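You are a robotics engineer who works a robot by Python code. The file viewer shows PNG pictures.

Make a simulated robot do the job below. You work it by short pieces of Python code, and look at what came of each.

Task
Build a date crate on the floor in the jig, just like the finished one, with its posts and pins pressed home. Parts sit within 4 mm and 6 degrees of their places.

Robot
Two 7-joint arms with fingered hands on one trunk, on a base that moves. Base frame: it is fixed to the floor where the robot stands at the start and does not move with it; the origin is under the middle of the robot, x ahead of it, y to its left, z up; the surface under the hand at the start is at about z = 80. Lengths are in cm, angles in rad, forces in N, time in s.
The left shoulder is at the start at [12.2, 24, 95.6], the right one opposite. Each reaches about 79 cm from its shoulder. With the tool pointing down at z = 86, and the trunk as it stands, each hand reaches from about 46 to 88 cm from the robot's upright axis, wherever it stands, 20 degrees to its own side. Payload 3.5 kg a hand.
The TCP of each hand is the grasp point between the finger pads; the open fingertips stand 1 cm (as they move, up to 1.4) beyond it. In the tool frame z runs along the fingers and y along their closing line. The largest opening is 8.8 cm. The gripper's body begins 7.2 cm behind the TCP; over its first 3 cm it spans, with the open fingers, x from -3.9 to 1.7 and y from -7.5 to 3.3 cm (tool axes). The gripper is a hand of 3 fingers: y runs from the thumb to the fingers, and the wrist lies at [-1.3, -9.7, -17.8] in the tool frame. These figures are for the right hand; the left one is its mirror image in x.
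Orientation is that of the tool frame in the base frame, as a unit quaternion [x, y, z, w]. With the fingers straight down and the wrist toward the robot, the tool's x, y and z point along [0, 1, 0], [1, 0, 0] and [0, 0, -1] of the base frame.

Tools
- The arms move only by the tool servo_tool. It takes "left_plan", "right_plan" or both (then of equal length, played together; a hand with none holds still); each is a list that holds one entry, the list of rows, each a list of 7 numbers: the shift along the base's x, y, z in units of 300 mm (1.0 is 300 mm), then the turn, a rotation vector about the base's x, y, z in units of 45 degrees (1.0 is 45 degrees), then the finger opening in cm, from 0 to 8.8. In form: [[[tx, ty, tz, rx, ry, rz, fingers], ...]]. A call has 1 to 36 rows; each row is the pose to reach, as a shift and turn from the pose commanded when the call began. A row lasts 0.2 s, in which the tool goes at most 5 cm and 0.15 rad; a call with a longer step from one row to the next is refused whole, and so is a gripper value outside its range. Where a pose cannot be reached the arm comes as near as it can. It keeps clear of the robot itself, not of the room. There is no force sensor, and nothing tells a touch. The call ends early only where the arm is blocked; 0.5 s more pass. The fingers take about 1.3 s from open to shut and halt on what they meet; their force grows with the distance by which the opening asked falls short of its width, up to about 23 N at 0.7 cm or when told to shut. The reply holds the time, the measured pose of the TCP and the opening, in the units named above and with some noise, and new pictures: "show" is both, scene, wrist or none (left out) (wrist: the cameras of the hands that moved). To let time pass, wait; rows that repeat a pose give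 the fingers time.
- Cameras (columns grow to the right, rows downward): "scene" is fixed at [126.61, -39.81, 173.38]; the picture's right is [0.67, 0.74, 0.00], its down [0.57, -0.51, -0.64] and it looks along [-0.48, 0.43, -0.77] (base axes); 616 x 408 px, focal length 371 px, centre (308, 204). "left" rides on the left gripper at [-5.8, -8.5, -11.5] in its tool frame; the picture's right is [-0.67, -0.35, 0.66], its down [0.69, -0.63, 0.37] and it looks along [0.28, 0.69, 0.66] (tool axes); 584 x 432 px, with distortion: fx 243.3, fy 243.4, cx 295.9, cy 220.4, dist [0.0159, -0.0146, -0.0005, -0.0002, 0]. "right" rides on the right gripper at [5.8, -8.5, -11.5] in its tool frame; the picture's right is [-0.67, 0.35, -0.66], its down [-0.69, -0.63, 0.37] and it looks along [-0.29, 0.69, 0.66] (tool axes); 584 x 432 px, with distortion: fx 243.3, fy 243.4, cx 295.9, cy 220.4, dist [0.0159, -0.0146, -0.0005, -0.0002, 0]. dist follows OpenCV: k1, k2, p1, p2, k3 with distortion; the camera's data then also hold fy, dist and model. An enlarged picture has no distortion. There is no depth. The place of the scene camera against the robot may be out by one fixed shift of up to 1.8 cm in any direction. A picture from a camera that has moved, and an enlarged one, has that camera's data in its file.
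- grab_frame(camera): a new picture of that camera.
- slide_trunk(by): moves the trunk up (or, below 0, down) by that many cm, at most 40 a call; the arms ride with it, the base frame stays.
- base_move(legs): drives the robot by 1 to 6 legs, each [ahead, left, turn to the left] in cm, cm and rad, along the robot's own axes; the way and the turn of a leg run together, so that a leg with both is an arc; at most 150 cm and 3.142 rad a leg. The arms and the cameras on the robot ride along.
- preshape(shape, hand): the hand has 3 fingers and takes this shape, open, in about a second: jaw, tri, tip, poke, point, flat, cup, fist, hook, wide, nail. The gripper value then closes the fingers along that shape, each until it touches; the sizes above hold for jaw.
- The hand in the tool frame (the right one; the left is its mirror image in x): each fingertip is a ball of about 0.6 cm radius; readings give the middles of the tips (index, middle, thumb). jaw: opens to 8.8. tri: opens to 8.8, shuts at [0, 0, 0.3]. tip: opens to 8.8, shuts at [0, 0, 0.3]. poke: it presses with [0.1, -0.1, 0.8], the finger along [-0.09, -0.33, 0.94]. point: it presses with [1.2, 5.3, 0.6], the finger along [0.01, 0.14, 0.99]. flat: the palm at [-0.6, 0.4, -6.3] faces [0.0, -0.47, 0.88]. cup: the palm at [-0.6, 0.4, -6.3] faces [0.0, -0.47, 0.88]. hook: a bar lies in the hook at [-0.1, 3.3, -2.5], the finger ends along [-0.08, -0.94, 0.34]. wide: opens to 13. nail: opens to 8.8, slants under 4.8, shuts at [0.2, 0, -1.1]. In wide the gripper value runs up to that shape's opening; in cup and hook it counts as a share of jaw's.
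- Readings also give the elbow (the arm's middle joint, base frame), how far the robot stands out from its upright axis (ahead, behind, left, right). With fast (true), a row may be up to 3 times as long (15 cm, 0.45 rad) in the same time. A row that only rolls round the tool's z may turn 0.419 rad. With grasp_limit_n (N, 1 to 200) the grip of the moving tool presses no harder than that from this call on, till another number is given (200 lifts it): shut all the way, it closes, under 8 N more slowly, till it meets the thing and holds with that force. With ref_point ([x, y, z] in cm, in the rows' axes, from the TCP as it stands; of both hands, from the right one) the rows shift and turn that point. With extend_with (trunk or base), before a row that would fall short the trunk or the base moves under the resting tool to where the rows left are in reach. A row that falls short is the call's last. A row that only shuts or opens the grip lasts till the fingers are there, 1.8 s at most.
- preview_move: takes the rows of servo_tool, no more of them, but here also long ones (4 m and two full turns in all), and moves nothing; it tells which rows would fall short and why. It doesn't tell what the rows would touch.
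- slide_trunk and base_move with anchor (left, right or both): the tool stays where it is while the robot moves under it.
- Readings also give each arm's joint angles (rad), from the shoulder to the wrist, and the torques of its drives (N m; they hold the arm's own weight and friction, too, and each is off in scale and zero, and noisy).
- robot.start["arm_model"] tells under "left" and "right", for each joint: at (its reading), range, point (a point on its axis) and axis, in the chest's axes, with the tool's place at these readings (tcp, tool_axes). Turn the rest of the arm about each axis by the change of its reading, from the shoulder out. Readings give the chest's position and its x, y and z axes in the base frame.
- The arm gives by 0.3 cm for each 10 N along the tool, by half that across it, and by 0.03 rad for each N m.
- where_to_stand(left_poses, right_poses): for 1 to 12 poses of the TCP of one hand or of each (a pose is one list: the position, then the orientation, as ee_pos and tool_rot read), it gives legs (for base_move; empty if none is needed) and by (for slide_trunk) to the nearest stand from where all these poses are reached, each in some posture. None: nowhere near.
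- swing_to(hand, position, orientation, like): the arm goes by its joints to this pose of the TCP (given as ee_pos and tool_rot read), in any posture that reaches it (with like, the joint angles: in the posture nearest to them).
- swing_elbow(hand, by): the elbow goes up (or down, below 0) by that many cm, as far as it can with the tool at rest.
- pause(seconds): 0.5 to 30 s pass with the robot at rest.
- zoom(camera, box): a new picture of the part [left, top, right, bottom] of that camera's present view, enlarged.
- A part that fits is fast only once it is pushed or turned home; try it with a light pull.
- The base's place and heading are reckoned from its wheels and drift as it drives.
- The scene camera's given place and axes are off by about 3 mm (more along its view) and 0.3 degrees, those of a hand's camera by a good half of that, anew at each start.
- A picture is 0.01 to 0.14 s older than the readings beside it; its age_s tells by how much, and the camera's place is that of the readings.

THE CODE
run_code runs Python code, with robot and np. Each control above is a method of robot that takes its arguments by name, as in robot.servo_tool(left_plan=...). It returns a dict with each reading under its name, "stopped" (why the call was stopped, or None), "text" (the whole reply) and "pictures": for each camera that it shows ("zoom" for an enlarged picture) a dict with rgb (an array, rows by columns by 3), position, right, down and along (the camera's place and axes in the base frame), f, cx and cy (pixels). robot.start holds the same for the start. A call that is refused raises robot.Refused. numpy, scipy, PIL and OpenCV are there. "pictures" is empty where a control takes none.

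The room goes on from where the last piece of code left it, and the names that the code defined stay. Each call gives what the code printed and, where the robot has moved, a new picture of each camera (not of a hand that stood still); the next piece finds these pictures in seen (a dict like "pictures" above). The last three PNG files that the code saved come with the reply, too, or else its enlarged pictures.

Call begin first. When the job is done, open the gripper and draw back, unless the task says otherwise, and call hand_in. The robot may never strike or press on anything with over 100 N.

Request:
begin()

```text
The code runs in /workdir/runs/start0.
time_s: 0.0
left_ee_pos: [38.46, 42.04, 112.58]
left_tool_rot: [0.707, 0.707, 0.004, 0.002]
left_grip_width: 8.78
left_shape: jaw
left_fingertips: [[-0.48, 4.94, 0.18], [0.86, 5.02, 0.3], [0.02, -5.0, 0.11]]
left_joint angles: [-0.054, 1.871, 1.503, 1.688, 2.786, -2.529, 1.45]
left_joint torques: [2.32, 8.31, 3.28, -1.11, -0.12, 0.08, 0.02]
left_elbow: [16.96, 52.41, 106.26]
right_ee_pos: [40.06, -3.76, 110.1]
right_tool_rot: [0.707, 0.707, 0.0, 0.001]
right_grip_width: 8.77
right_shape: jaw
right_fingertips: [[0.51, 4.89, 0.23], [-0.83, 4.94, 0.3], [0.01, -5.06, 0.12]]
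right_joint angles: [2.779, 1.025, -1.309, 1.93, -2.007, 2.136, -2.351]
right_joint torques: [8.14, 0.92, 3.12, -3.58, -0.46, -0.26, 0.2]
right_elbow: [32.22, -33.07, 120.75]
trunk travel left (down, up): [-6.7, 38.7]
robot x, y, heading: [-0.04, -0.0, -0.003]
stands out: [46.5, 25.6, 58.3, 39.0]
chest position: [7.17, 0.23, 97.34]
chest axes: [[0.9295, -0.0005, -0.3687], [0.0, 1.0, -0.0013], [0.3687, 0.0012, 0.9295]]
at 0 s; pictures: scene, right, left
```

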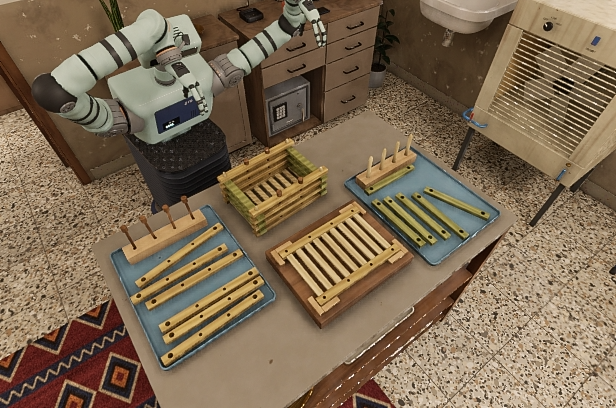

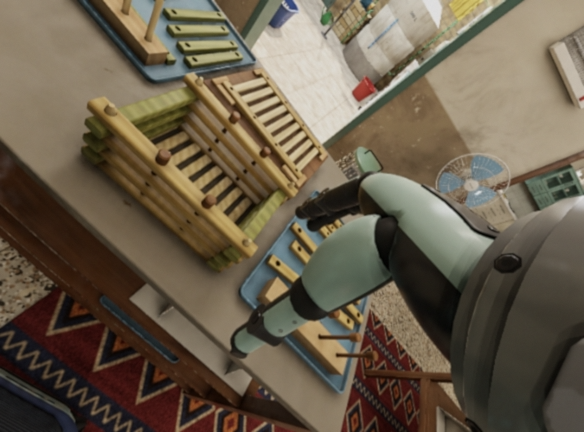

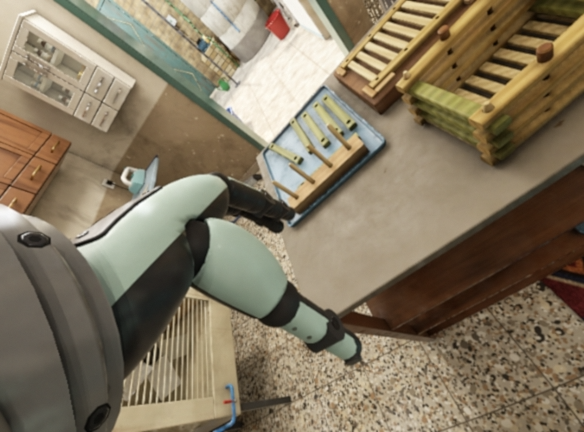

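```python
from PIL import Image
import json
print(robot.start.keys())
print(robot.start['arm_model'])
def sv(p,name):
    Image.fromarray(p['rgb']).save(name)
for n,b in [('crate',[205,125,345,245]),('jig',[255,190,425,335]),('trayR',[100,185,290,380])]:
    r=robot.zoom(camera='scene',box=b)
    p=r['pictures']['zoom']
    print(p['rgb'].shape,{k:v for k,v in p.items() if k!='rgb'})
    sv(p,n+'.png')
```

```text
dict_keys(['stopped', 'text', 'time_s', 'left_ee_pos', 'left_tool_rot', 'left_grip_width', 'left_shape', 'left_fingertips', 'left_joint angles', 'left_joint torques', 'left_elbow', 'right_ee_pos', 'right_tool_rot', 'right_grip_width', 'right_shape', 'right_fingertips', 'right_joint angles', 'right_joint torques', 'right_elbow', 'trunk travel left (down, up)', 'robot x, y, heading', 'stands out', 'chest position', 'chest axes', 'pictures', 'arm_model'])
{'left': {'at': [-0.05445, 1.87152, 1.5029, 1.68826, 2.78607, -2.52898, 1.45107], 'range': [[-1.15192, 2.96706], [-0.40143, 2.56563], [-2.56563, 2.56563], [0.03491, 2.51327], [-2.86234, 2.86234], [-2.86234, 2.86234], [-3.00197, 3.00197]], 'point': [[5.41, 17.18, 0.23], [5.3, 23.92, 0.24], [5.34, 32.54, 2.93], [5.81, 51.82, 11.93], [7.1, 50.75, 21.37], [9.72, 42.88, 38.95], [14.39, 42.9, 36.06]], 'axis': [[-0.0039, -0.955, -0.2966], [0.9976, 0.0166, -0.0665], [-0.0039, -0.9548, -0.2973], [0.9907, 0.0367, -0.1309], [-0.1345, 0.405, -0.9044], [-0.8775, -0.1026, -0.4685], [-0.8504, -0.0046, 0.5262]], 'slides': [False, False, False, False, False, False, False], 'tcp': [25.19, 41.71, 25.88], 'tool_axes': [[-0.002, 1.0, 0.0054], [0.932, -0.0001, 0.3625], [0.3625, 0.0058, -0.932]]}, 'right': {'at': [2.77839, 1.02433, -1.30882, 1.92964, -2.00713, 2.13558, -2.35043], 'range': [[-1.15192, 2.96706], [-0.40143, 2.56563], [-2.56563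, 2.56563], [0.03491, 2.51327], [-2.86234, 2.86234], [-2.86234, 2.86234], [-3.00197, 3.00197]], 'point': [[5.43, -17.42, 0.19], [6.19, -23.03, 3.85], [8.71, -26.88, 11.62], [14.57, -33.3, 31.04], [14.34, -24.51, 34.89], [12.28, -5.31, 37.15], [16.94, -5.31, 34.22]], 'axis': [[0.0048, -0.9557, 0.2944], [0.9298, -0.1041, -0.3531], [0.2789, -0.427, 0.8602], [-0.9603, -0.1321, 0.2458], [-0.1061, 0.9876, 0.1162], [0.0958, 0.6094, -0.7871], [0.8468, 0.0006, -0.532]], 'slides': [False, False, False, False, False, False, False], 'tcp': [27.66, -4.03, 23.98], 'tool_axes': [[-0.0002, 1.0, 0.0008], [0.9344, -0.0001, 0.3561], [0.3561, 0.0008, -0.9344]]}}
(408, 616, 3) {'position': array([126.61, -39.81, 173.38]), 'right': array([0.6695, 0.7428, 0.    ]), 'down': array([ 0.5702, -0.5138, -0.641 ]), 'along': array([-0.4762,  0.4291, -0.7675]), 'f': 1260.2, 'cx': 420.2, 'cy': 268.6, 'age_s': 0.125}
(408, 616, 3) {'position': array([126.61, -39.81, 173.38]), 'right': array([0.6695, 0.7428, 0.    ]), 'down': array([ 0.5702, -0.5138, -0.641 ]), 'along': array([-0.4762,  0.4291, -0.7675]), 'f': 1042.9, 'cx': 218.0, 'cy': 39.4, 'age_s': 0.125}
(408, 616, 3) {'position': array([126.61, -39.81, 173.38]), 'right': array([0.6695, 0.7428, 0.    ]), 'down': array([ 0.5702, -0.5138, -0.641 ]), 'along': array([-0.4762,  0.4291, -0.7675]), 'f': 775.5, 'cx': 544.4, 'cy': 39.8, 'age_s': 0.125}
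at 0 s; pictures: crate.png, jig.png, trayR.png
```

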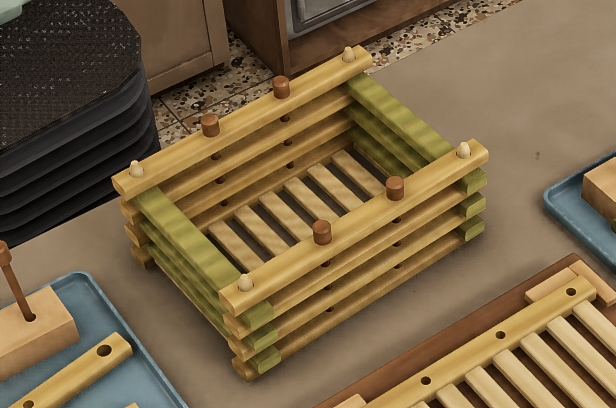

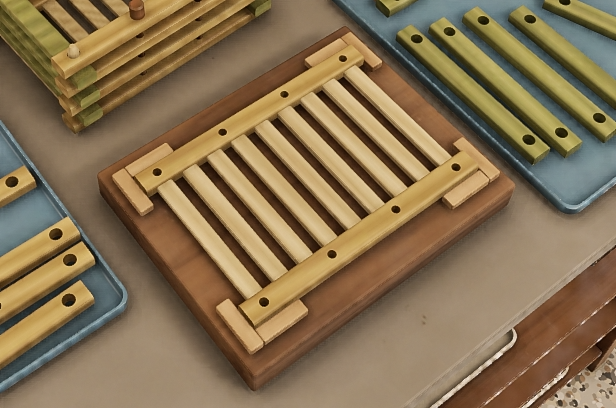

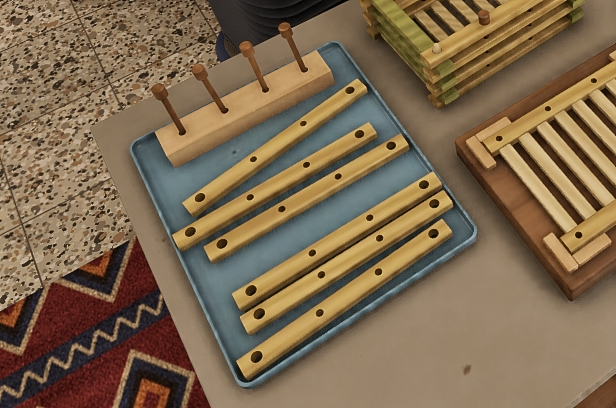

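```python
for n,b in [('trayL',[335,125,510,275]),('crate2',[235,165,335,240]),('posts',[345,125,435,200])]:
    r=robot.zoom(camera='scene',box=b)
    p=r['pictures']['zoom']
    print(p['rgb'].shape,{k:v for k,v in p.items() if k!='rgb'})
    sv(p,n+'.png')
print(robot.start['text'])
```

```text
(408, 616, 3) {'position': array([126.61, -39.81, 173.38]), 'right': array([0.6695, 0.7428, 0.    ]), 'down': array([ 0.5702, -0.5138, -0.641 ]), 'along': array([-0.4762,  0.4291, -0.7675]), 'f': 1008.2, 'cx': -3.4, 'cy': 214.9, 'age_s': 0.125}
(408, 616, 3) {'position': array([126.61, -39.81, 173.38]), 'right': array([0.6695, 0.7428, 0.    ]), 'down': array([ 0.5702, -0.5138, -0.641 ]), 'along': array([-0.4762,  0.4291, -0.7675]), 'f': 2016.3, 'cx': 433.1, 'cy': 212.2, 'age_s': 0.125}
(408, 616, 3) {'position': array([126.61, -39.81, 173.38]), 'right': array([0.6695, 0.7428, 0.    ]), 'down': array([ 0.5702, -0.5138, -0.641 ]), 'along': array([-0.4762,  0.4291, -0.7675]), 'f': 2016.3, 'cx': -138.1, 'cy': 429.8, 'age_s': 0.125}
time_s: 0.0
left_ee_pos: [38.46, 42.04, 112.58]
left_tool_rot: [0.707, 0.707, 0.004, 0.002]
left_grip_width: 8.78
left_shape: jaw
left_fingertips: [[-0.48, 4.94, 0.18], [0.86, 5.02, 0.3], [0.02, -5.0, 0.11]]
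left_joint angles: [-0.054, 1.871, 1.503, 1.688, 2.786, -2.529, 1.45]
left_joint torques: [2.32, 8.31, 3.28, -1.11, -0.12, 0.08, 0.02]
left_elbow: [16.96, 52.41, 106.26]
right_ee_pos: [40.06, -3.76, 110.1]
right_tool_rot: [0.707, 0.707, 0.0, 0.001]
right_grip_width: 8.77
right_shape: jaw
right_fingertips: [[0.51, 4.89, 0.23], [-0.83, 4.94, 0.3], [0.01, -5.06, 0.12]]
right_joint angles: [2.779, 1.025, -1.309, 1.93, -2.007, 2.136, -2.351]
right_joint torques: [8.14, 0.92, 3.12, -3.58, -0.46, -0.26, 0.2]
right_elbow: [32.22, -33.07, 120.75]
trunk travel left (down, up): [-6.7, 38.7]
robot x, y, heading: [-0.04, -0.0, -0.003]
stands out: [46.5, 25.6, 58.3, 39.0]
chest position: [7.17, 0.23, 97.34]
chest axes: [[0.9295, -0.0005, -0.3687], [0.0, 1.0, -0.0013], [0.3687, 0.0012, 0.9295]]
at 0 s; pictures: trayL.png, crate2.png, posts.png
```

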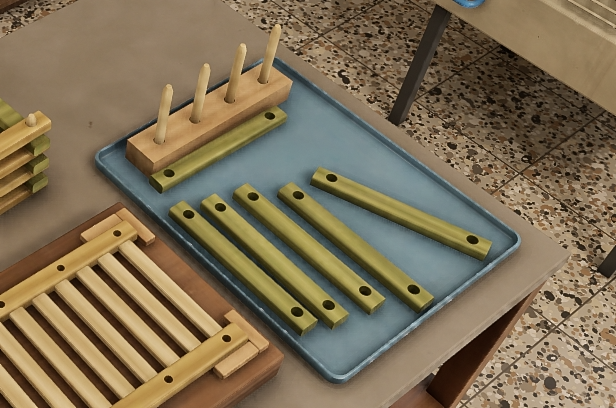

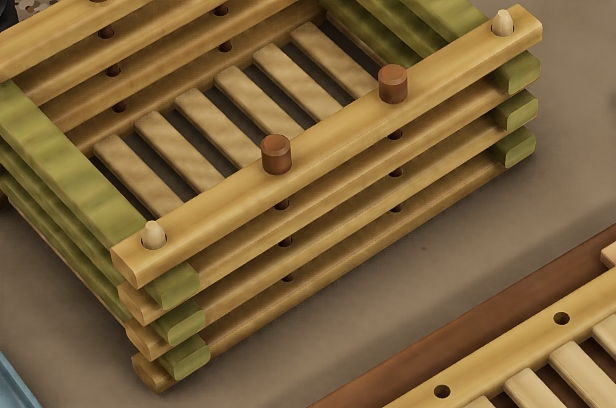

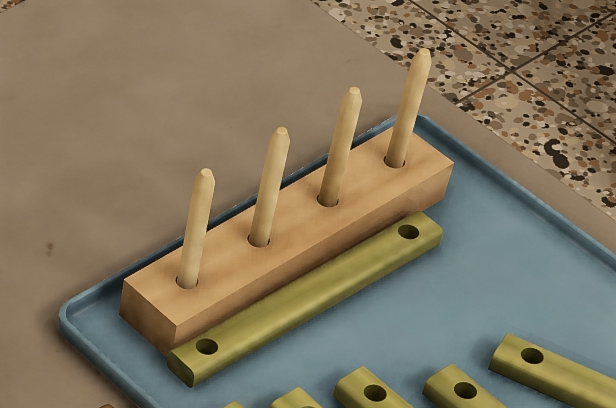

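```python
import cv2, pickle, time
from scipy.spatial.transform import Rotation as Rot
np.set_printoptions(precision=3,suppress=True,linewidth=150)
def camK(p):
    return p['f'],p.get('fy',p['f']),p['cx'],p['cy']
def camR(p):
    return np.array([p['right'],p['down'],p['along']]).T
def ray(p,u,v):
    fx,fy,cx,cy=camK(p)
    if p.get('dist') is not None:
        K=np.array([[fx,0,cx],[0,fy,cy],[0,0,1.]])
        x,y=cv2.undistortPoints(np.array([[[u,v]]],float),K,np.array(p['dist'],float))[0,0]
    else:
        x,y=(u-cx)/fx,(v-cy)/fy
    d=camR(p)@np.array([x,y,1.]); return np.array(p['position'],float),d/np.linalg.norm(d)
def bp(p,u,v,z):
    o,d=ray(p,u,v); return o+d*(z-o[2])/d[2]
def proj(p,X):
    X=np.atleast_2d(np.array(X,float)); c=(X-p['position'])@np.linalg.inv(camR(p)).T
    fx,fy,cx,cy=camK(p)
    if p.get('dist') is not None:
        K=np.array([[fx,0,cx],[0,fy,cy],[0,0,1.]])
        return cv2.projectPoints(c,np.zeros(3),np.zeros(3),K,np.array(p['dist'],float))[0][:,0]
    return np.c_[c[:,0]/c[:,2]*fx+cx,c[:,1]/c[:,2]*fy+cy]
def tri(rays):
    A=np.zeros((3,3));b=np.zeros(3)
    for o,d in rays:
        M=np.eye(3)-np.outer(d,d);A+=M;b+=M@o
    X=np.linalg.solve(A,b)
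    return X,[float(np.linalg.norm(np.cross(X-o,d))) for o,d in rays]
S0=robot.start['pictures']['scene']
for k,p in robot.start['pictures'].items(): print(k,{a:b for a,b in p.items() if a!='rgb'})
def mk(f,cx,cy): return dict(S0,f=f,cx=cx,cy=cy)
pj=mk(1042.9,218.0,39.4)
for uv in [(157,172),(222,132),(284,94),(343,58),(264,301),(332,254),(395,209),(456,167)]:
    print('jig',bp(pj,*uv,84))
pc=mk(1260.2,420.2,268.6)
for uv in [(136,172),(348,57),(245,286),(463,153)]: print('crate',bp(pc,*uv,88))
pr=mk(775.5,544.4,39.8)
for uv in [(200,197),(350,90),(190,232),(359,134),(222,244),(391,145),(250,290),(425,184),(259,313),(435,204),(257,357),(433,233)]: print('yellow',bp(pr,*uv,81.5))
for uv in [(182,133),(224,111),(265,90),(304,69)]: print('pin',bp(pr,*uv,83))
pl=mk(1008.2,-3.4,214.9)
for uv in [(168,174),(269,115),(188,214),(297,312),(221,207),(328,304),(253,196),(365,290),(298,195),(413,289),(331,177),(472,239)]: print('green',bp(pl,*uv,81.5))
for uv in [(160,140),(196,119),(230,99),(263,80)]: print('post',bp(pl,*uv,83))
for uv in [(93,246),(370,110),(515,215),(160,405)]: print('table',bp(S0,*uv,80))
```

```text
scene {'position': array([126.61, -39.81, 173.38]), 'right': array([0.669, 0.743, 0.   ]), 'down': array([ 0.57 , -0.514, -0.641]), 'along': array([-0.476,  0.429, -0.767]), 'f': 370.6, 'cx': 308.0, 'cy': 204.0, 'age_s': 0.125}
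right {'position': array([ 31.69,   2.06, 121.65]), 'right': array([ 0.347, -0.668,  0.659]), 'down': array([-0.628, -0.687, -0.365]), 'along': array([ 0.696, -0.287, -0.658]), 'f': 243.3, 'cx': 295.9, 'cy': 220.4, 'fy': 243.4, 'dist': array([ 0.016, -0.015, -0.001, -0.   ,  0.   ]), 'model': 'radial', 'age_s': 0.127}
left {'position': array([ 29.78,  36.13, 124.21]), 'right': array([-0.343, -0.666, -0.662]), 'down': array([-0.627,  0.687, -0.367]), 'along': array([ 0.7  ,  0.289, -0.653]), 'f': 243.3, 'cx': 295.9, 'cy': 220.4, 'fy': 243.4, 'dist': array([ 0.016, -0.015, -0.001, -0.   ,  0.   ]), 'model': 'radial', 'age_s': 0.123}
jig [79.987 -6.087 84.   ]
jig [80.75   2.074 84.   ]
jig [81.535 10.311 84.   ]
jig [82.342 18.592 84.   ]
jig [97.374 -7.749 84.   ]
jig [98.219  0.395 84.   ]
jig [98.943  8.544 84.   ]
jig [99.81  16.797 84.   ]
crate [46.872 -4.039 88.   ]
crate [47.644 21.367 88.   ]
crate [64.869 -4.756 88.   ]
crate [65.678 20.603 88.   ]
yellow [ 59.25  -40.315  81.5  ]
yellow [ 57.658 -16.001  81.5  ]
yellow [ 63.049 -43.549  81.5  ]
yellow [ 64.985 -19.257  81.5  ]
yellow [ 67.3   -41.282  81.5  ]
yellow [ 69.481 -16.963  81.5  ]
yellow [ 75.083 -41.569  81.5  ]
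yellow [ 77.571 -17.097  81.5  ]
yellow [ 78.352 -42.148  81.5  ]
yellow [ 80.842 -17.886  81.5  ]
yellow [ 82.79  -44.837  81.5  ]
yellow [ 83.968 -20.546  81.5  ]
pin [ 49.5   -37.645  83.   ]
pin [ 50.    -31.603  83.   ]
pin [ 50.585 -25.485  83.   ]
pin [ 50.999 -19.318  83.   ]
green [78.841 31.591 81.5  ]
green [80.694 49.032 81.5  ]
green [84.726 28.546 81.5  ]
green [102.034  26.775  81.5  ]
green [86.645 32.305 81.5  ]
green [103.673  30.186  81.5  ]
green [88.103 36.522 81.5  ]
green [105.299  34.827  81.5  ]
green [91.639 40.683 81.5  ]
green [108.814  38.931  81.5  ]
green [92.551 46.061 81.5  ]
green [109.371  50.222  81.5  ]
post [75.128 33.97  83.   ]
post [75.694 40.126 83.   ]
post [76.229 46.182 83.   ]
post [76.817 52.212 83.   ]
table [ 37.694 -46.485  80.   ]
table [48.064 65.73  80.   ]
table [116.48   58.582  80.   ]
table [ 90.242 -52.053  80.   ]
at 0 s; pictures: none, as the robot has not moved
```

```python
def Rdown(yaw_deg):
    # fingers down; yaw 0: tool y along +x (wrist toward -x)
    return Rot.from_euler('z',yaw_deg,degrees=True)*Rot.from_matrix(np.array([[0,1,0],[1,0,0],[0,0,-1.]]).T)
def pose(p,R): return [float(x) for x in p]+[float(x) for x in R.as_quat()]
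tests={
 'L posts':dict(left_poses=[pose([76,34,90],Rdown(0)),pose([77,52,90],Rdown(0)),pose([80,-6,90],Rdown(0)),pose([100,17,90],Rdown(0)),pose([97.4,-7.7,90],Rdown(0))]),
 'L green':dict(left_poses=[pose([101,48,82],Rdown(-76))]),
 'L green place':dict(left_poses=[pose([89,-7,86],Rdown(-95)),pose([91,17.7,86],Rdown(-95))]),
 'R yellow place':dict(right_poses=[pose([81,6,86],Rdown(-5)),pose([98.6,4.5,86],Rdown(-5))]),
}
for k,t in tests.items():
    try:
        r=robot.where_to_stand(**t); print(k,r['text'])
    except Exception as e: print(k,'ERR',e)
for uv in [(455,170),(530,222),(612,272),(380,90)]: print('floor',bp(S0,*uv,0))
for uv in [(515,215),(400,318),(285,408),(93,246),(160,405),(370,110)]: print('table',bp(S0,*uv,80))
```

```text
L posts legs: [[22.5, 30.0, 0.0], [0.0, 0.0, -1.571]]
by: 0.0
L green legs: [[45.0, 90.0, 0.0], [0.0, 0.0, -1.047]]
by: 0.0
L green place legs: [[22.5, 30.0, 0.0], [0.0, 0.0, -1.571]]
by: 0.0
R yellow place legs: [[15.0, 7.5, 0.0], [0.0, 0.0, 1.047]]
by: 0.0
floor [ 62.279 148.782   0.   ]
floor [116.308 144.527   0.   ]
floor [161.401 145.132   0.   ]
floor [-31.937 182.557   0.   ]
table [116.48   58.582  80.   ]
table [113.581   4.277  80.   ]
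table [109.617 -31.46   80.   ]
table [ 37.694 -46.485  80.   ]
table [ 90.242 -52.053  80.   ]
table [48.064 65.73  80.   ]
at 0 s; pictures: scene
```

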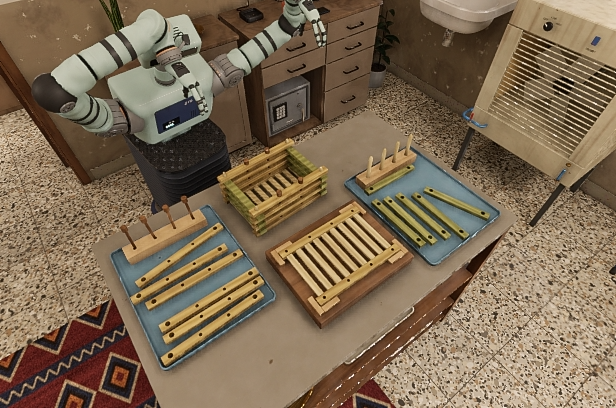

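```python
ST={'last':robot.start}
CMD={}
def meas(h,r=None):
    r=r or ST['last']
    return np.array(r[h+'_ee_pos'],float),Rot.from_quat(r[h+'_tool_rot'])
def sync(h):
    p,R=meas(h); g=CMD.get(h,{}).get('g',8.8)
    CMD[h]={'p':p,'R':R,'g':g}
for h in ('left','right'): sync(h)
def rows_to(h,p=None,R=None,g=None,step=4.5,astep=0.14,hold=0,nmin=1):
    c=CMD[h]
    p=c['p'] if p is None else np.array(p,float); R=c['R'] if R is None else R; g=c['g'] if g is None else g
    dp=p-c['p']; rv=(R*c['R'].inv()).as_rotvec()
    n=max(nmin,int(np.ceil(np.linalg.norm(dp)/step)),int(np.ceil(np.linalg.norm(rv)/astep)))
    rows=[[*(dp*(i+1)/n/30),*(rv*(i+1)/n/(np.pi/4)),g] for i in range(n)]
    rows+= [rows[-1]]*hold
    return [[float(x) for x in r] for r in rows],p,R,g
def report(h,r):
    p,R=meas(h,r); c=CMD[h]
    e=(R*c['R'].inv()).as_rotvec()
    print(f"{h} t={r['time_s']} pos={p} err={p-c['p']} roterr={e} grip={r[h+'_grip_width']} stopped={r['stopped']}")
def move(h,p=None,R=None,g=None,step=4.5,astep=0.14,hold=0,nmin=1,quiet=False,**kw):
    rows,p,R,g=rows_to(h,p,R,g,step,astep,hold,nmin)
    if len(rows)>36:
        c=CMD[h]; pm=(c['p']+p)/2; Rm=Rot.from_rotvec((R*c['R'].inv()).as_rotvec()/2)*c['R']
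        r=move(h,pm,Rm,g,step,astep,quiet=True,**kw)
        if r['stopped']: return r
        return move(h,p,R,g,step,astep,hold,quiet=quiet,**kw)
    r=robot.servo_tool(**{h+'_plan':[rows]},**kw)
    ST['last']=r
    CMD[h]={'p':p,'R':R,'g':g}
    if not quiet or r['stopped']: report(h,r)
    if r['stopped']:
        print(r['text']); sync(h)
    return r
def preview(h,p=None,R=None):
    rows,p,R,g=rows_to(h,p,R,None)
    if len(rows)>36: rows=rows[-1:]
    r=robot.preview_move(**{h+'_plan':[rows]}); return r['text']
print(preview('right',[42,-10,120],Rot.from_euler('y',-30,degrees=True)*Rdown(0)))
r=move('right',[42,-10,120],Rot.from_euler('y',-30,degrees=True)*Rdown(0),show='wrist')
print(r['text'])
```

```text
every row is in reach
right fingertips at the last pose, as now bent (base frame): [[46.5, -9.6, 122.2], [46.6, -11.0, 122.1], [37.9, -10.1, 117.3]]
right t=2.1 pos=[ 42.05 -10.05 119.91] err=[ 0.05 -0.05 -0.09] roterr=[-0.002 -0.001  0.002] grip=8.78 stopped=None
time_s: 2.1
left_ee_pos: [38.5, 42.04, 112.6]
left_tool_rot: [0.707, 0.707, 0.005, 0.003]
left_grip_width: 8.78
left_shape: jaw
left_fingertips: [[-0.48, 4.94, 0.18], [0.86, 5.02, 0.3], [0.02, -5.0, 0.11]]
left_joint angles: [-0.049, 1.873, 1.501, 1.686, 2.786, -2.531, 1.45]
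left_joint torques: [2.32, 8.35, 3.35, -1.16, -0.07, 0.04, 0.04]
left_elbow: [17.04, 51.93, 105.98]
right_ee_pos: [42.05, -10.05, 119.91]
right_tool_rot: [0.682, 0.684, 0.183, 0.184]
right_grip_width: 8.78
right_shape: jaw
right_fingertips: [[0.51, 4.89, 0.23], [-0.83, 4.94, 0.3], [0.01, -5.06, 0.12]]
right_joint angles: [2.871, 1.232, -1.232, 2.046, -2.403, 2.183, -2.527]
right_joint torques: [5.91, -1.17, 2.31, -4.1, -0.72, -0.52, 0.24]
right_elbow: [28.07, -38.5, 120.57]
right joints allow a turn about the tool's z of: [0.349, -0.698]
trunk travel left (down, up): [-6.7, 38.7]
robot x, y, heading: [-0.04, -0.0, -0.003]
stands out: [47.4, 25.6, 58.3, 45.1]
chest position: [7.13, 0.14, 97.23]
chest axes: [[0.929, -0.0004, -0.3701], [0.0, 1.0, -0.001], [0.3701, 0.0009, 0.929]]
at 2 s; pictures: scene, right
```

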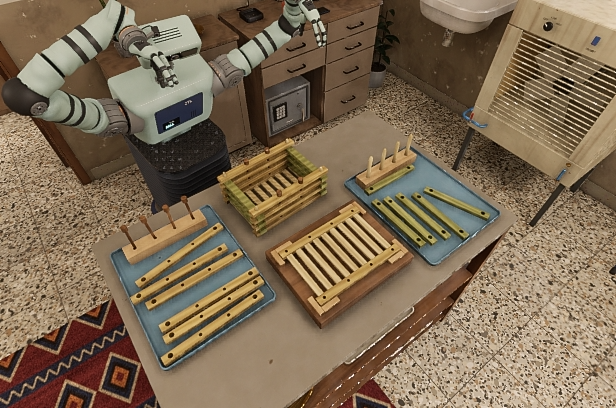

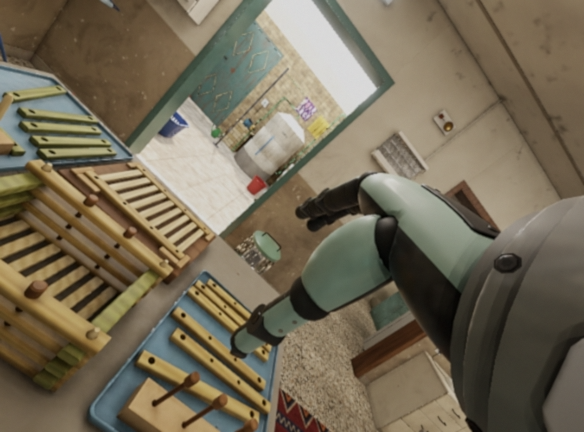

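```python
from PIL import ImageDraw
def upright(p,W=900,H=700,f=None,along=None):
    a=np.array(p['along'] if along is None else along,float); a/=np.linalg.norm(a)
    r=np.cross(a,[0,0,1.]); r/=np.linalg.norm(r); d=np.cross(a,r)
    f=f or p['f']*1.1
    u,v=np.meshgrid(np.arange(W),np.arange(H))
    D=((u-W/2)/f)[...,None]*r+((v-H/2)/f)[...,None]*d+a
    uv=projfast(p,D.reshape(-1,3)+p['position']).reshape(H,W,2).astype(np.float32)
    img=cv2.remap(p['rgb'],uv[...,0],uv[...,1],cv2.INTER_CUBIC)
    return dict(rgb=img,position=p['position'],right=r,down=d,along=a,f=f,cx=W/2,cy=H/2)
def projfast(p,X):
    c=(X-p['position'])@np.linalg.inv(camR(p)).T
    fx,fy,cx,cy=camK(p)
    z=np.where(c[:,2]>1e-3,c[:,2],1e-3)
    x=c[:,0]/z;y=c[:,1]/z
    if p.get('dist') is not None:
        k1,k2,p1,p2,k3=p['dist']; r2=np.minimum(x*x+y*y,3.5); s=1+k1*r2+k2*r2*r2
        x,y=x*s+2*p1*x*y+p2*(r2+2*x*x),y*s+p1*(r2+2*y*y)+2*p2*x*y
    return np.c_[x*fx+cx,y*fy+cy]
def ortho(p,z,x0,x1,y0,y1,s,grid=None):
    # picture: up = +x, left = +y
    H=int((x1-x0)*s);W=int((y1-y0)*s)
    u,v=np.meshgrid(np.arange(W),np.arange(H))
    X=np.stack([x1-v/s,y1-u/s,np.full(u.shape,float(z))],-1).reshape(-1,3)
    uv=projfast(p,X).reshape(H,W,2).astype(np.float32)
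    img=cv2.remap(p['rgb'],uv[...,0],uv[...,1],cv2.INTER_CUBIC)
    if grid:
        img=img.copy()
        for x in np.arange(np.ceil(x0/grid)*grid,x1,grid):
            vv=int(round((x1-x)*s)); cv2.line(img,(0,vv),(W,vv),(255,0,0),1); cv2.putText(img,f'x{x:g}',(2,vv-2),0,0.4,(255,255,0),1)
        for y in np.arange(np.ceil(y0/grid)*grid,y1,grid):
            uu=int(round((y1-y)*s)); cv2.line(img,(uu,0),(uu,H),(255,0,0),1); cv2.putText(img,f'y{y:g}',(uu+2,12),0,0.4,(255,255,0),1)
    return img
def si(img,name): Image.fromarray(img).save(name)
si(upright(seen['right'])['rgb'],'a.png')
si(upright(robot.start['pictures']['right'])['rgb'],'b.png')
si(ortho(S0,80,25,130,-65,80,7,10),'c.png')
```

```text
at 2 s; pictures: a.png, b.png, c.png
```

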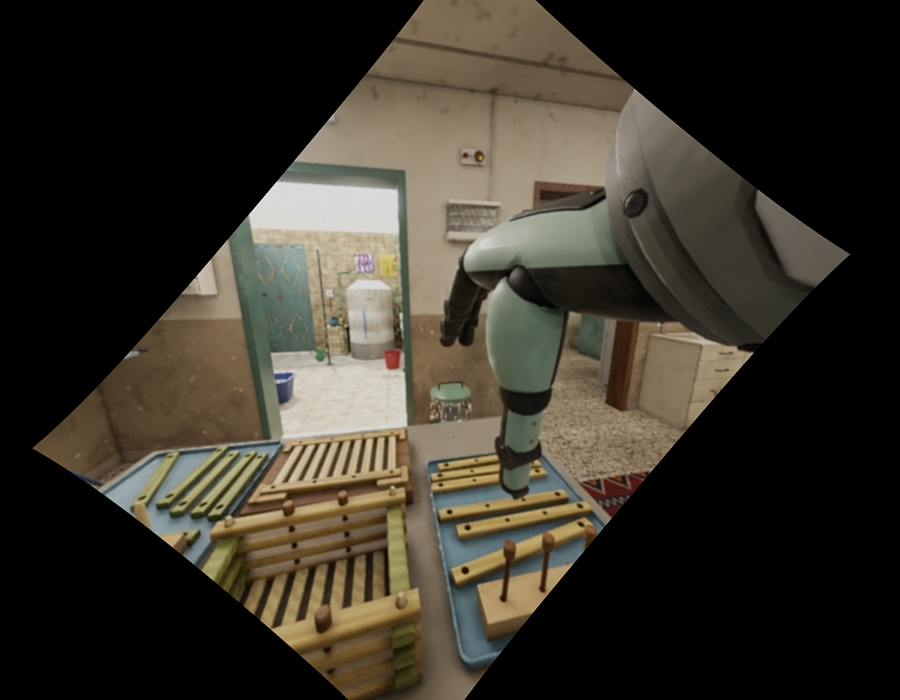

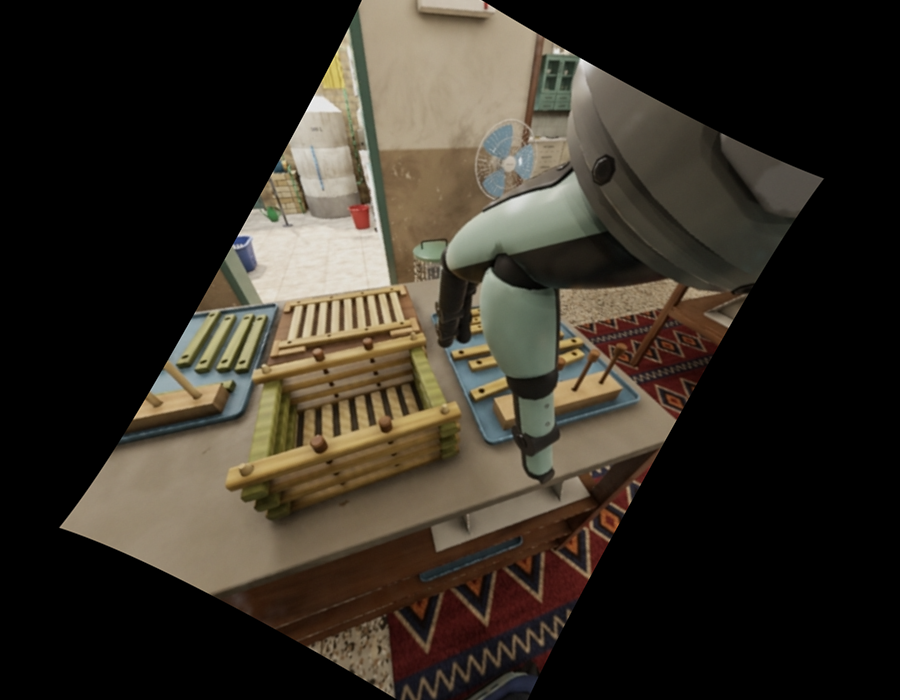

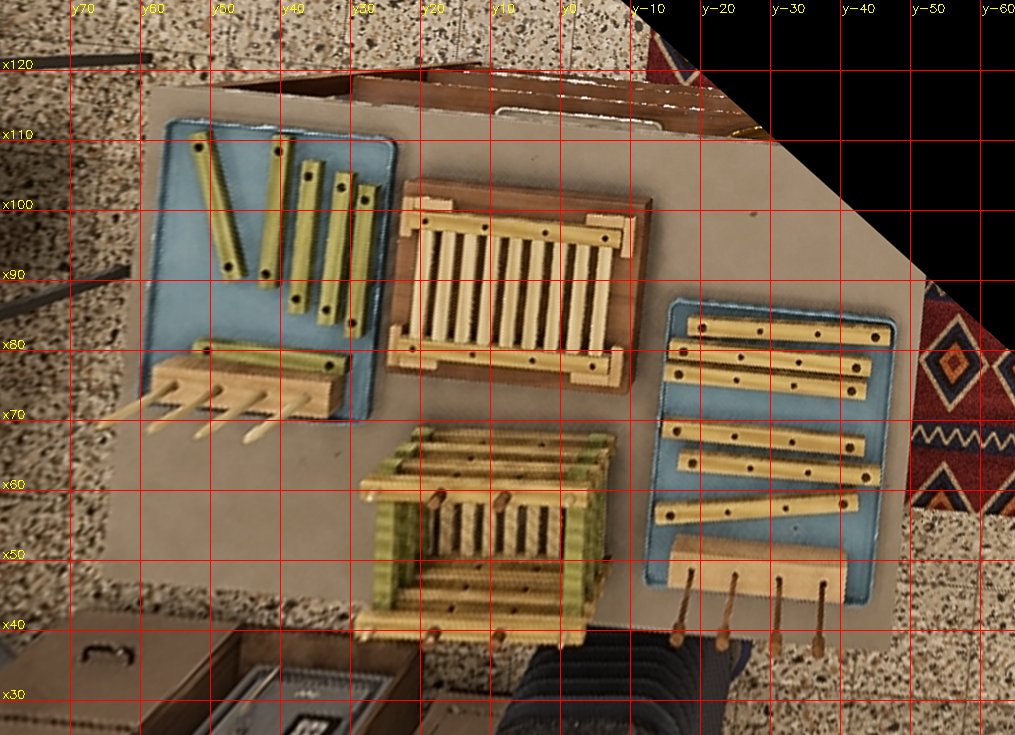

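```python
ROOM=[robot.start['pictures']['right'],robot.start['pictures']['left'],seen['right']]
def Ry(a): return Rot.from_euler('y',a,degrees=True)
def Rx(a): return Rot.from_euler('x',a,degrees=True)
def Rz(a): return Rot.from_euler('z',a,degrees=True)
print(preview('right',[42,-45,125],Rz(-45)*Ry(-15)*Rdown(0)))
print(preview('left',[45,50,125],Rz(25)*Ry(-15)*Rdown(0)))
```

```text
right hand would fall short: row 4, 5, 6, 7, 8 (row 4: joint 1, 7 at its end (1 is at the shoulder); short by 3.4 cm and 0.087 rad; another posture of the arm reaches the last pose; with extend_with the robot looks for a place from which the rows are in reach)
right fingertips at the last pose, as now bent (base frame): [[45.9, -48.2, 126.0], [45.0, -49.2, 125.9], [38.8, -41.7, 123.5]]
every row is in reach
left fingertips at the last pose, as now bent (base frame): [[49.7, 51.4, 126.1], [49.2, 52.7, 126.0], [40.8, 47.8, 123.6]]
at 2 s; pictures: scene
```

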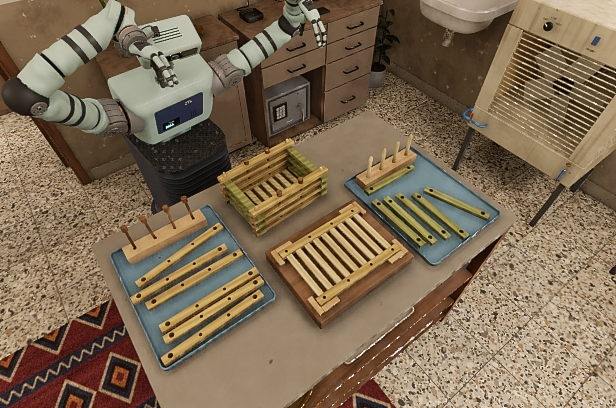

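```python
AM=robot.start['arm_model']
class Arm:
    def __init__(s,h):
        m=AM[h]; s.h=h; s.q0=np.array(m['at']); s.rng=np.array(m['range']); s.pt=np.array(m['point']); ax=np.array(m['axis']); s.ax=ax/np.linalg.norm(ax,axis=1)[:,None]
        s.tcp=np.array(m['tcp']); s.R0=Rot.from_matrix(np.array(m['tool_axes']).T).as_matrix()
        s.K=[np.array([[0,-a[2],a[1]],[a[2],0,-a[0]],[-a[1],a[0],0]]) for a in s.ax]
    def fk(s,q,full=False):
        R=np.eye(3);t=np.zeros(3);P=[];A=[]
        for i in range(7):
            P.append(R@s.pt[i]+t);A.append(R@s.ax[i])
            d=q[i]-s.q0[i];K=s.K[i];Ri=np.eye(3)+np.sin(d)*K+(1-np.cos(d))*K@K
            t=t+R@(s.pt[i]-Ri@s.pt[i]);R=R@Ri
        p=R@s.tcp+t;Rt=R@s.R0
        if full: return p,Rt,np.array(P),np.array(A)
        return p,Rt
    def jac(s,q):
        p,Rt,P,A=s.fk(q,True)
        return p,Rt,np.r_[np.cross(A,p-P).T,A.T*20],P
    def ik(s,p,R,q,it=80,center=0.15):
        q=np.array(q,float);lo,hi=s.rng.T;mid=(lo+hi)/2
        for k in range(it):
            pp,RR,J,P=s.jac(q)
            e=np.r_[p-pp,20*cv2.Rodrigues(R@RR.T)[0][:,0]]
            Ji=J.T@np.linalg.inv(J@J.T+0.5*np.eye(6))
            dq=Ji@e
            if k<it-10:
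                g=-(1/np.maximum(hi-q,0.05)**2-1/np.maximum(q-lo,0.05)**2)*center
                n=np.linalg.svd(J)[2][-1]; dq+=n*np.clip(n@g,-0.08,0.08)
            m=np.abs(dq).max()
            if m>0.3:dq*=0.3/m
            q=np.clip(q+dq,lo,hi)
            if m<1e-3 and np.linalg.norm(e)<0.02: break
        pp,RR,J,P=s.jac(q)
        e=np.r_[p-pp,20*cv2.Rodrigues(R@RR.T)[0][:,0]]
        return q,np.linalg.norm(e),min((q-lo).min(),(hi-q).min()),np.linalg.svd(J)[1][-1],P
ARM={h:Arm(h) for h in('left','right')}
def chest(r=None):
    r=r or ST['last']; return np.array(r['chest position']),np.array(r['chest axes']).T
for h in ARM:
    c,C=chest(); p,R=ARM[h].fk(ST['last'][h+'_joint angles']); print(c+C@p,meas(h)[0],Rot.from_matrix(C@R).as_quat())
rng=np.random.default_rng(0)
def iks(h,p,R,ch=None,n=20,seeds=None):
    c,C=ch or chest(); a=ARM[h]; pl=C.T@(np.array(p,float)-c); Rl=C.T@R.as_matrix(); out=[]
    seeds=list(seeds or [])+[rng.uniform(*a.rng.T) for _ in range(n)]
    for q in seeds:
        q,e,m,sv_,P=a.ik(pl,Rl,q)
        if e<0.1 and not any(np.abs(q-o[0]).max()<0.3 for o in out): out.append((q,m,sv_,c+C@P[3],c+C@P[5]))
    return sorted(out,key=lambda o:-o[1])
t=time.time()
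for o in iks('right',[42,-45,125],Rz(-45)*Ry(-15)*Rdown(0)): print(o)
print()
for o in iks('right',[62,-15,90],Rdown(0)): print(o)
print(time.time()-t)
```

```text
[ 40.099  41.882 112.031] [ 38.5   42.04 112.6 ] [ 0.708  0.707  0.001 -0.004]
[ 43.848 -10.2   119.056] [ 42.05 -10.05 119.91] [0.684 0.685 0.178 0.178]
(array([ 2.595,  0.362,  0.855,  1.521, -0.706, -2.336,  0.118]), np.float64(0.37173664735404177), np.float64(9.998996025804862), array([ 37.591, -18.938, 117.456]), array([ 31.233, -36.031, 139.67 ]))
(array([ 0.587,  2.346,  0.711,  1.356,  2.464, -2.482,  1.771]), np.float64(0.2200271843562418), np.float64(7.836694174861638), array([ 15.266, -44.543, 117.344]), array([ 31.234, -36.035, 139.674]))
(array([ 0.517,  2.318,  0.825,  1.352, -2.741,  2.569,  2.898]), np.float64(0.10424807229792021), np.float64(8.394936978989493), array([ 16.101, -44.893, 116.907]), array([ 31.237, -36.033, 139.676]))

(array([ 1.82 ,  1.128, -0.986,  1.868,  1.751, -1.866,  1.716]), np.float64(0.6454117067018823), np.float64(8.88803066558212), array([ 39.288, -40.849, 100.552]), array([ 52.319, -16.275, 107.785]))
(array([ 2.246,  1.22 , -1.569,  1.876, -2.222,  1.459, -2.334]), np.float64(0.6368593367462809), np.float64(8.939444404066565), array([ 36.893, -40.491, 108.903]), array([ 52.32 , -16.269, 107.785]))
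(array([ 1.566, -0.284,  0.579,  1.855,  0.48 , -2.694,  0.771]), np.float64(0.11749272433532387), np.float64(9.12921452177146), array([37.916, -8.151, 84.274]), array([ 52.317, -16.275, 107.782]))
(array([ 2.872, -0.353,  2.461,  1.858, -1.182, -1.108, -0.611]), np.float64(0.04867491814658681), np.float64(7.205141302204438), array([ 29.025,   0.171, 111.428]), array([ 52.315, -16.27 , 107.782]))
(array([ 2.865, -0.36 ,  2.449,  1.858,  1.361,  1.12 ,  1.928]), np.float64(0.04182890590131938), np.float64(7.291405267834575), array([ 29.067,   0.268, 111.202]), array([ 52.32 , -16.275, 107.785]))
0.6091458797454834
at 2 s; pictures: none, as the robot has not moved
```

```python
OFF=np.array([-1.68,0.12,0.66])
def chest(r=None):
    r=r or ST['last']; return np.array(r['chest position'])+OFF,np.array(r['chest axes']).T
def swing(h,p,R,like=None):
    kw={} if like is None else {'like':[float(x) for x in like]}
    r=robot.swing_to(hand=h,position=[float(x) for x in p],orientation=[float(x) for x in R.as_quat()],**kw)
    ST['last']=r; CMD[h].update(p=np.array(p,float),R=R); report(h,r); print(r[h+'_joint angles'],r[h+'_elbow'])
    if r['stopped']: sync(h)
    return r
def grab(c): return robot.grab_frame(camera=c)['pictures'][c]
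for P,R in [([50,-45,122],Rz(-30)*Ry(-10)*Rdown(0))]:
    for o in iks('right',P,R): print(o)
r=move('left',[45,50,125],Rz(15)*Ry(-15)*Rdown(0))
ROOM.append(grab('left'))
si(upright(ROOM[-1])['rgb'],'a.png')
```

```text
(array([2.535, 0.397, 1.047, 1.341, 0.905, 2.311, 1.574]), np.float64(0.43217040139629104), np.float64(9.270568945542728), array([ 37.356, -20.523, 116.537]), array([ 38.433, -39.793, 137.834]))
(array([ 2.537,  0.395,  1.051,  1.342, -0.548, -2.305,  0.125]), np.float64(0.42976057086010355), np.float64(9.020876652858911), array([ 37.319, -20.469, 116.582]), array([ 38.432, -39.79 , 137.83 ]))
(array([ 2.645,  1.583, -1.208,  1.346,  2.237, -2.527,  1.615]), np.float64(0.32205872227823384), np.float64(6.797179566449933), array([ 23.827, -46.625, 114.043]), array([ 38.433, -39.793, 137.834]))
(array([ 0.004,  2.309,  1.203,  1.132,  2.238, -2.172,  1.345]), np.float64(0.2564669392089427), np.float64(7.392807766009491), array([ 20.014, -44.37 , 116.25 ]), array([ 38.433, -39.793, 137.833]))
(array([ 2.835,  1.599, -1.473,  1.349, -2.737,  2.395,  2.867]), np.float64(0.12506215578214963), np.float64(7.411495730148208), array([ 22.357, -46.646, 115.021]), array([ 38.437, -39.791, 137.836]))
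left t=3.9 pos=[ 45.3   49.87 124.93] err=[ 0.3  -0.13 -0.07] roterr=[ 0.003 -0.001  0.002] grip=8.78 stopped=None
at 4 s; pictures: scene, left, a.png
```

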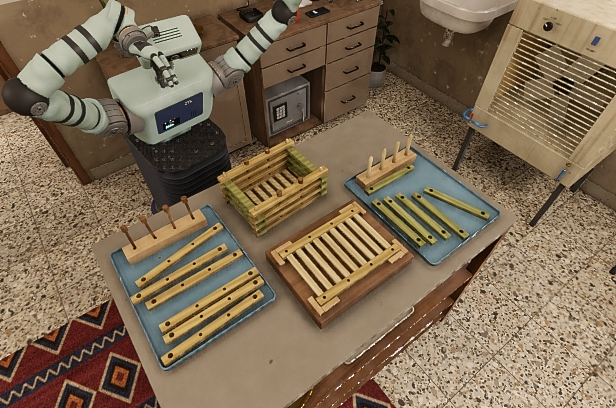

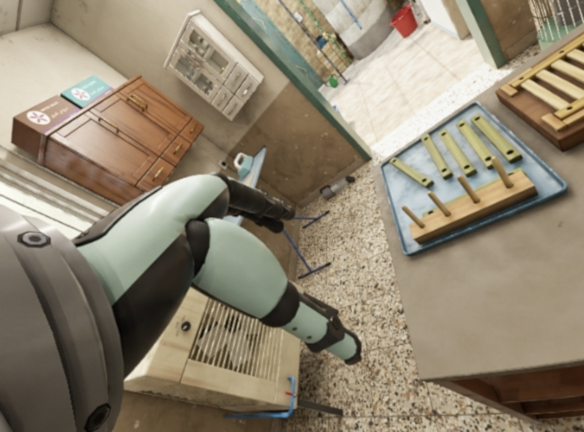

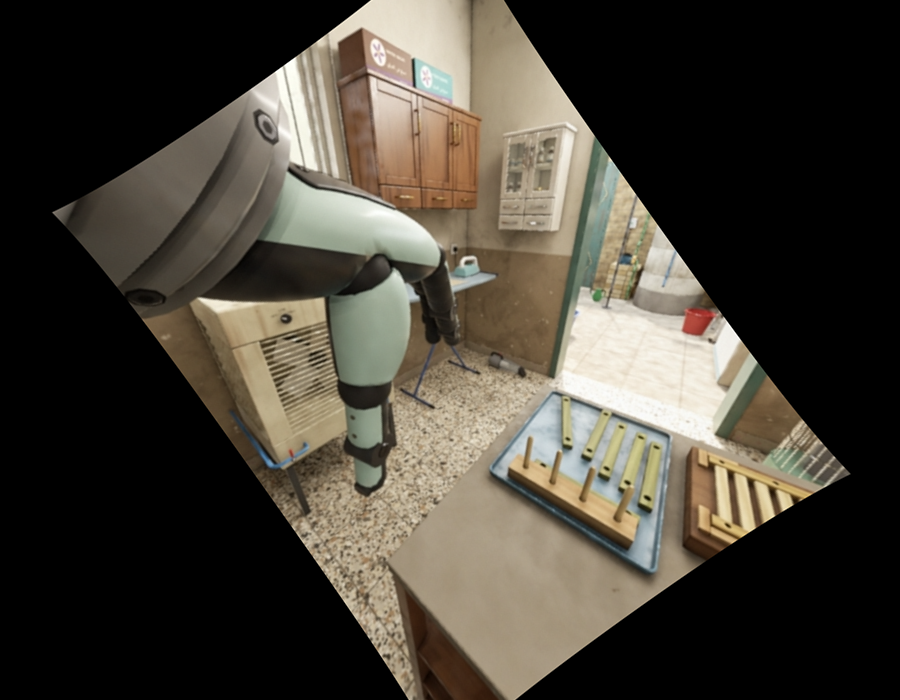

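```python
r=swing('right',[50,-45,122],Rz(-30)*Ry(-10)*Rdown(0),like=[2.645,1.583,-1.208,1.346,2.237,-2.527,1.615])
ROOM.append(grab('right'))
si(upright(ROOM[-1])['rgb'],'a.png')
si(np.hstack([ortho(ROOM[-2],0,-50,400,-50,260,1.6,50),ortho(ROOM[-1],0,-50,400,-300,50,1.6,50)]),'b.png')
si(np.hstack([ortho(S0,0,-150,250,-150,250,1.6,50),ortho(ROOM[0],0,-50,350,-300,50,1.6,50)]),'c.png')
```

```text
Traceback (most recent call last):
  File "code10", line 2, in <module>
    r=swing('right',[50,-45,122],Rz(-30)*Ry(-10)*Rdown(0),like=[2.645,1.583,-1.208,1.346,2.237,-2.527,1.615])
  File "code9", line 7, in swing
    r=robot.swing_to(hand=h,position=[float(x) for x in p],orientation=[float(x) for x in R.as_quat()],**kw)
Refused: it found no way there; nothing moved
at 4 s; pictures: scene
```

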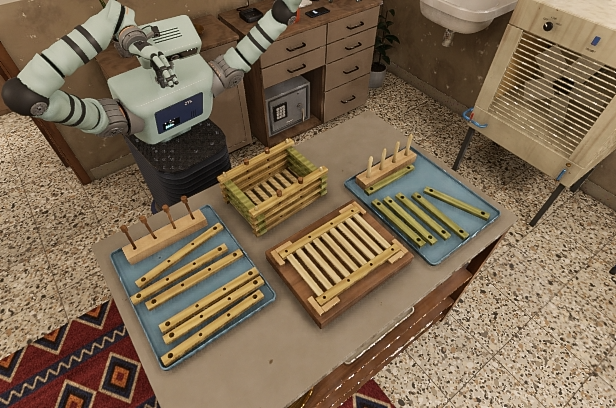

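```python
t=preview('right',[52,-38,118],Rz(-25)*Ry(-10)*Rdown(0)); print(t)
if t.startswith('every'):
    r=move('right',[52,-38,118],Rz(-25)*Ry(-10)*Rdown(0))
    print(r['right_joint angles'])
ROOM.append(grab('right'))
si(upright(ROOM[-1])['rgb'],'a.png')
si(np.hstack([ortho(ROOM[-2],0,-50,400,-50,260,1.6,50),ortho(ROOM[-1],0,-50,400,-300,50,1.6,50)]),'b.png')
si(np.hstack([ortho(S0,0,-150,250,-150,250,1.6,50),ortho(ROOM[0],0,-50,350,-300,50,1.6,50)]),'c.png')
```

```text
right hand would fall short: row 7 (row 7: joint 1, 7 at its end (1 is at the shoulder); short by 3.2 cm and 0.052 rad; another posture of the arm reaches the last pose; with extend_with the robot looks for a place from which the rows are in reach)
right fingertips at the last pose, as now bent (base frame): [[56.8, -39.7, 118.6], [56.3, -41.0, 118.5], [47.7, -36.1, 117.0]]
at 4 s; pictures: scene, a.png, b.png, c.png
```

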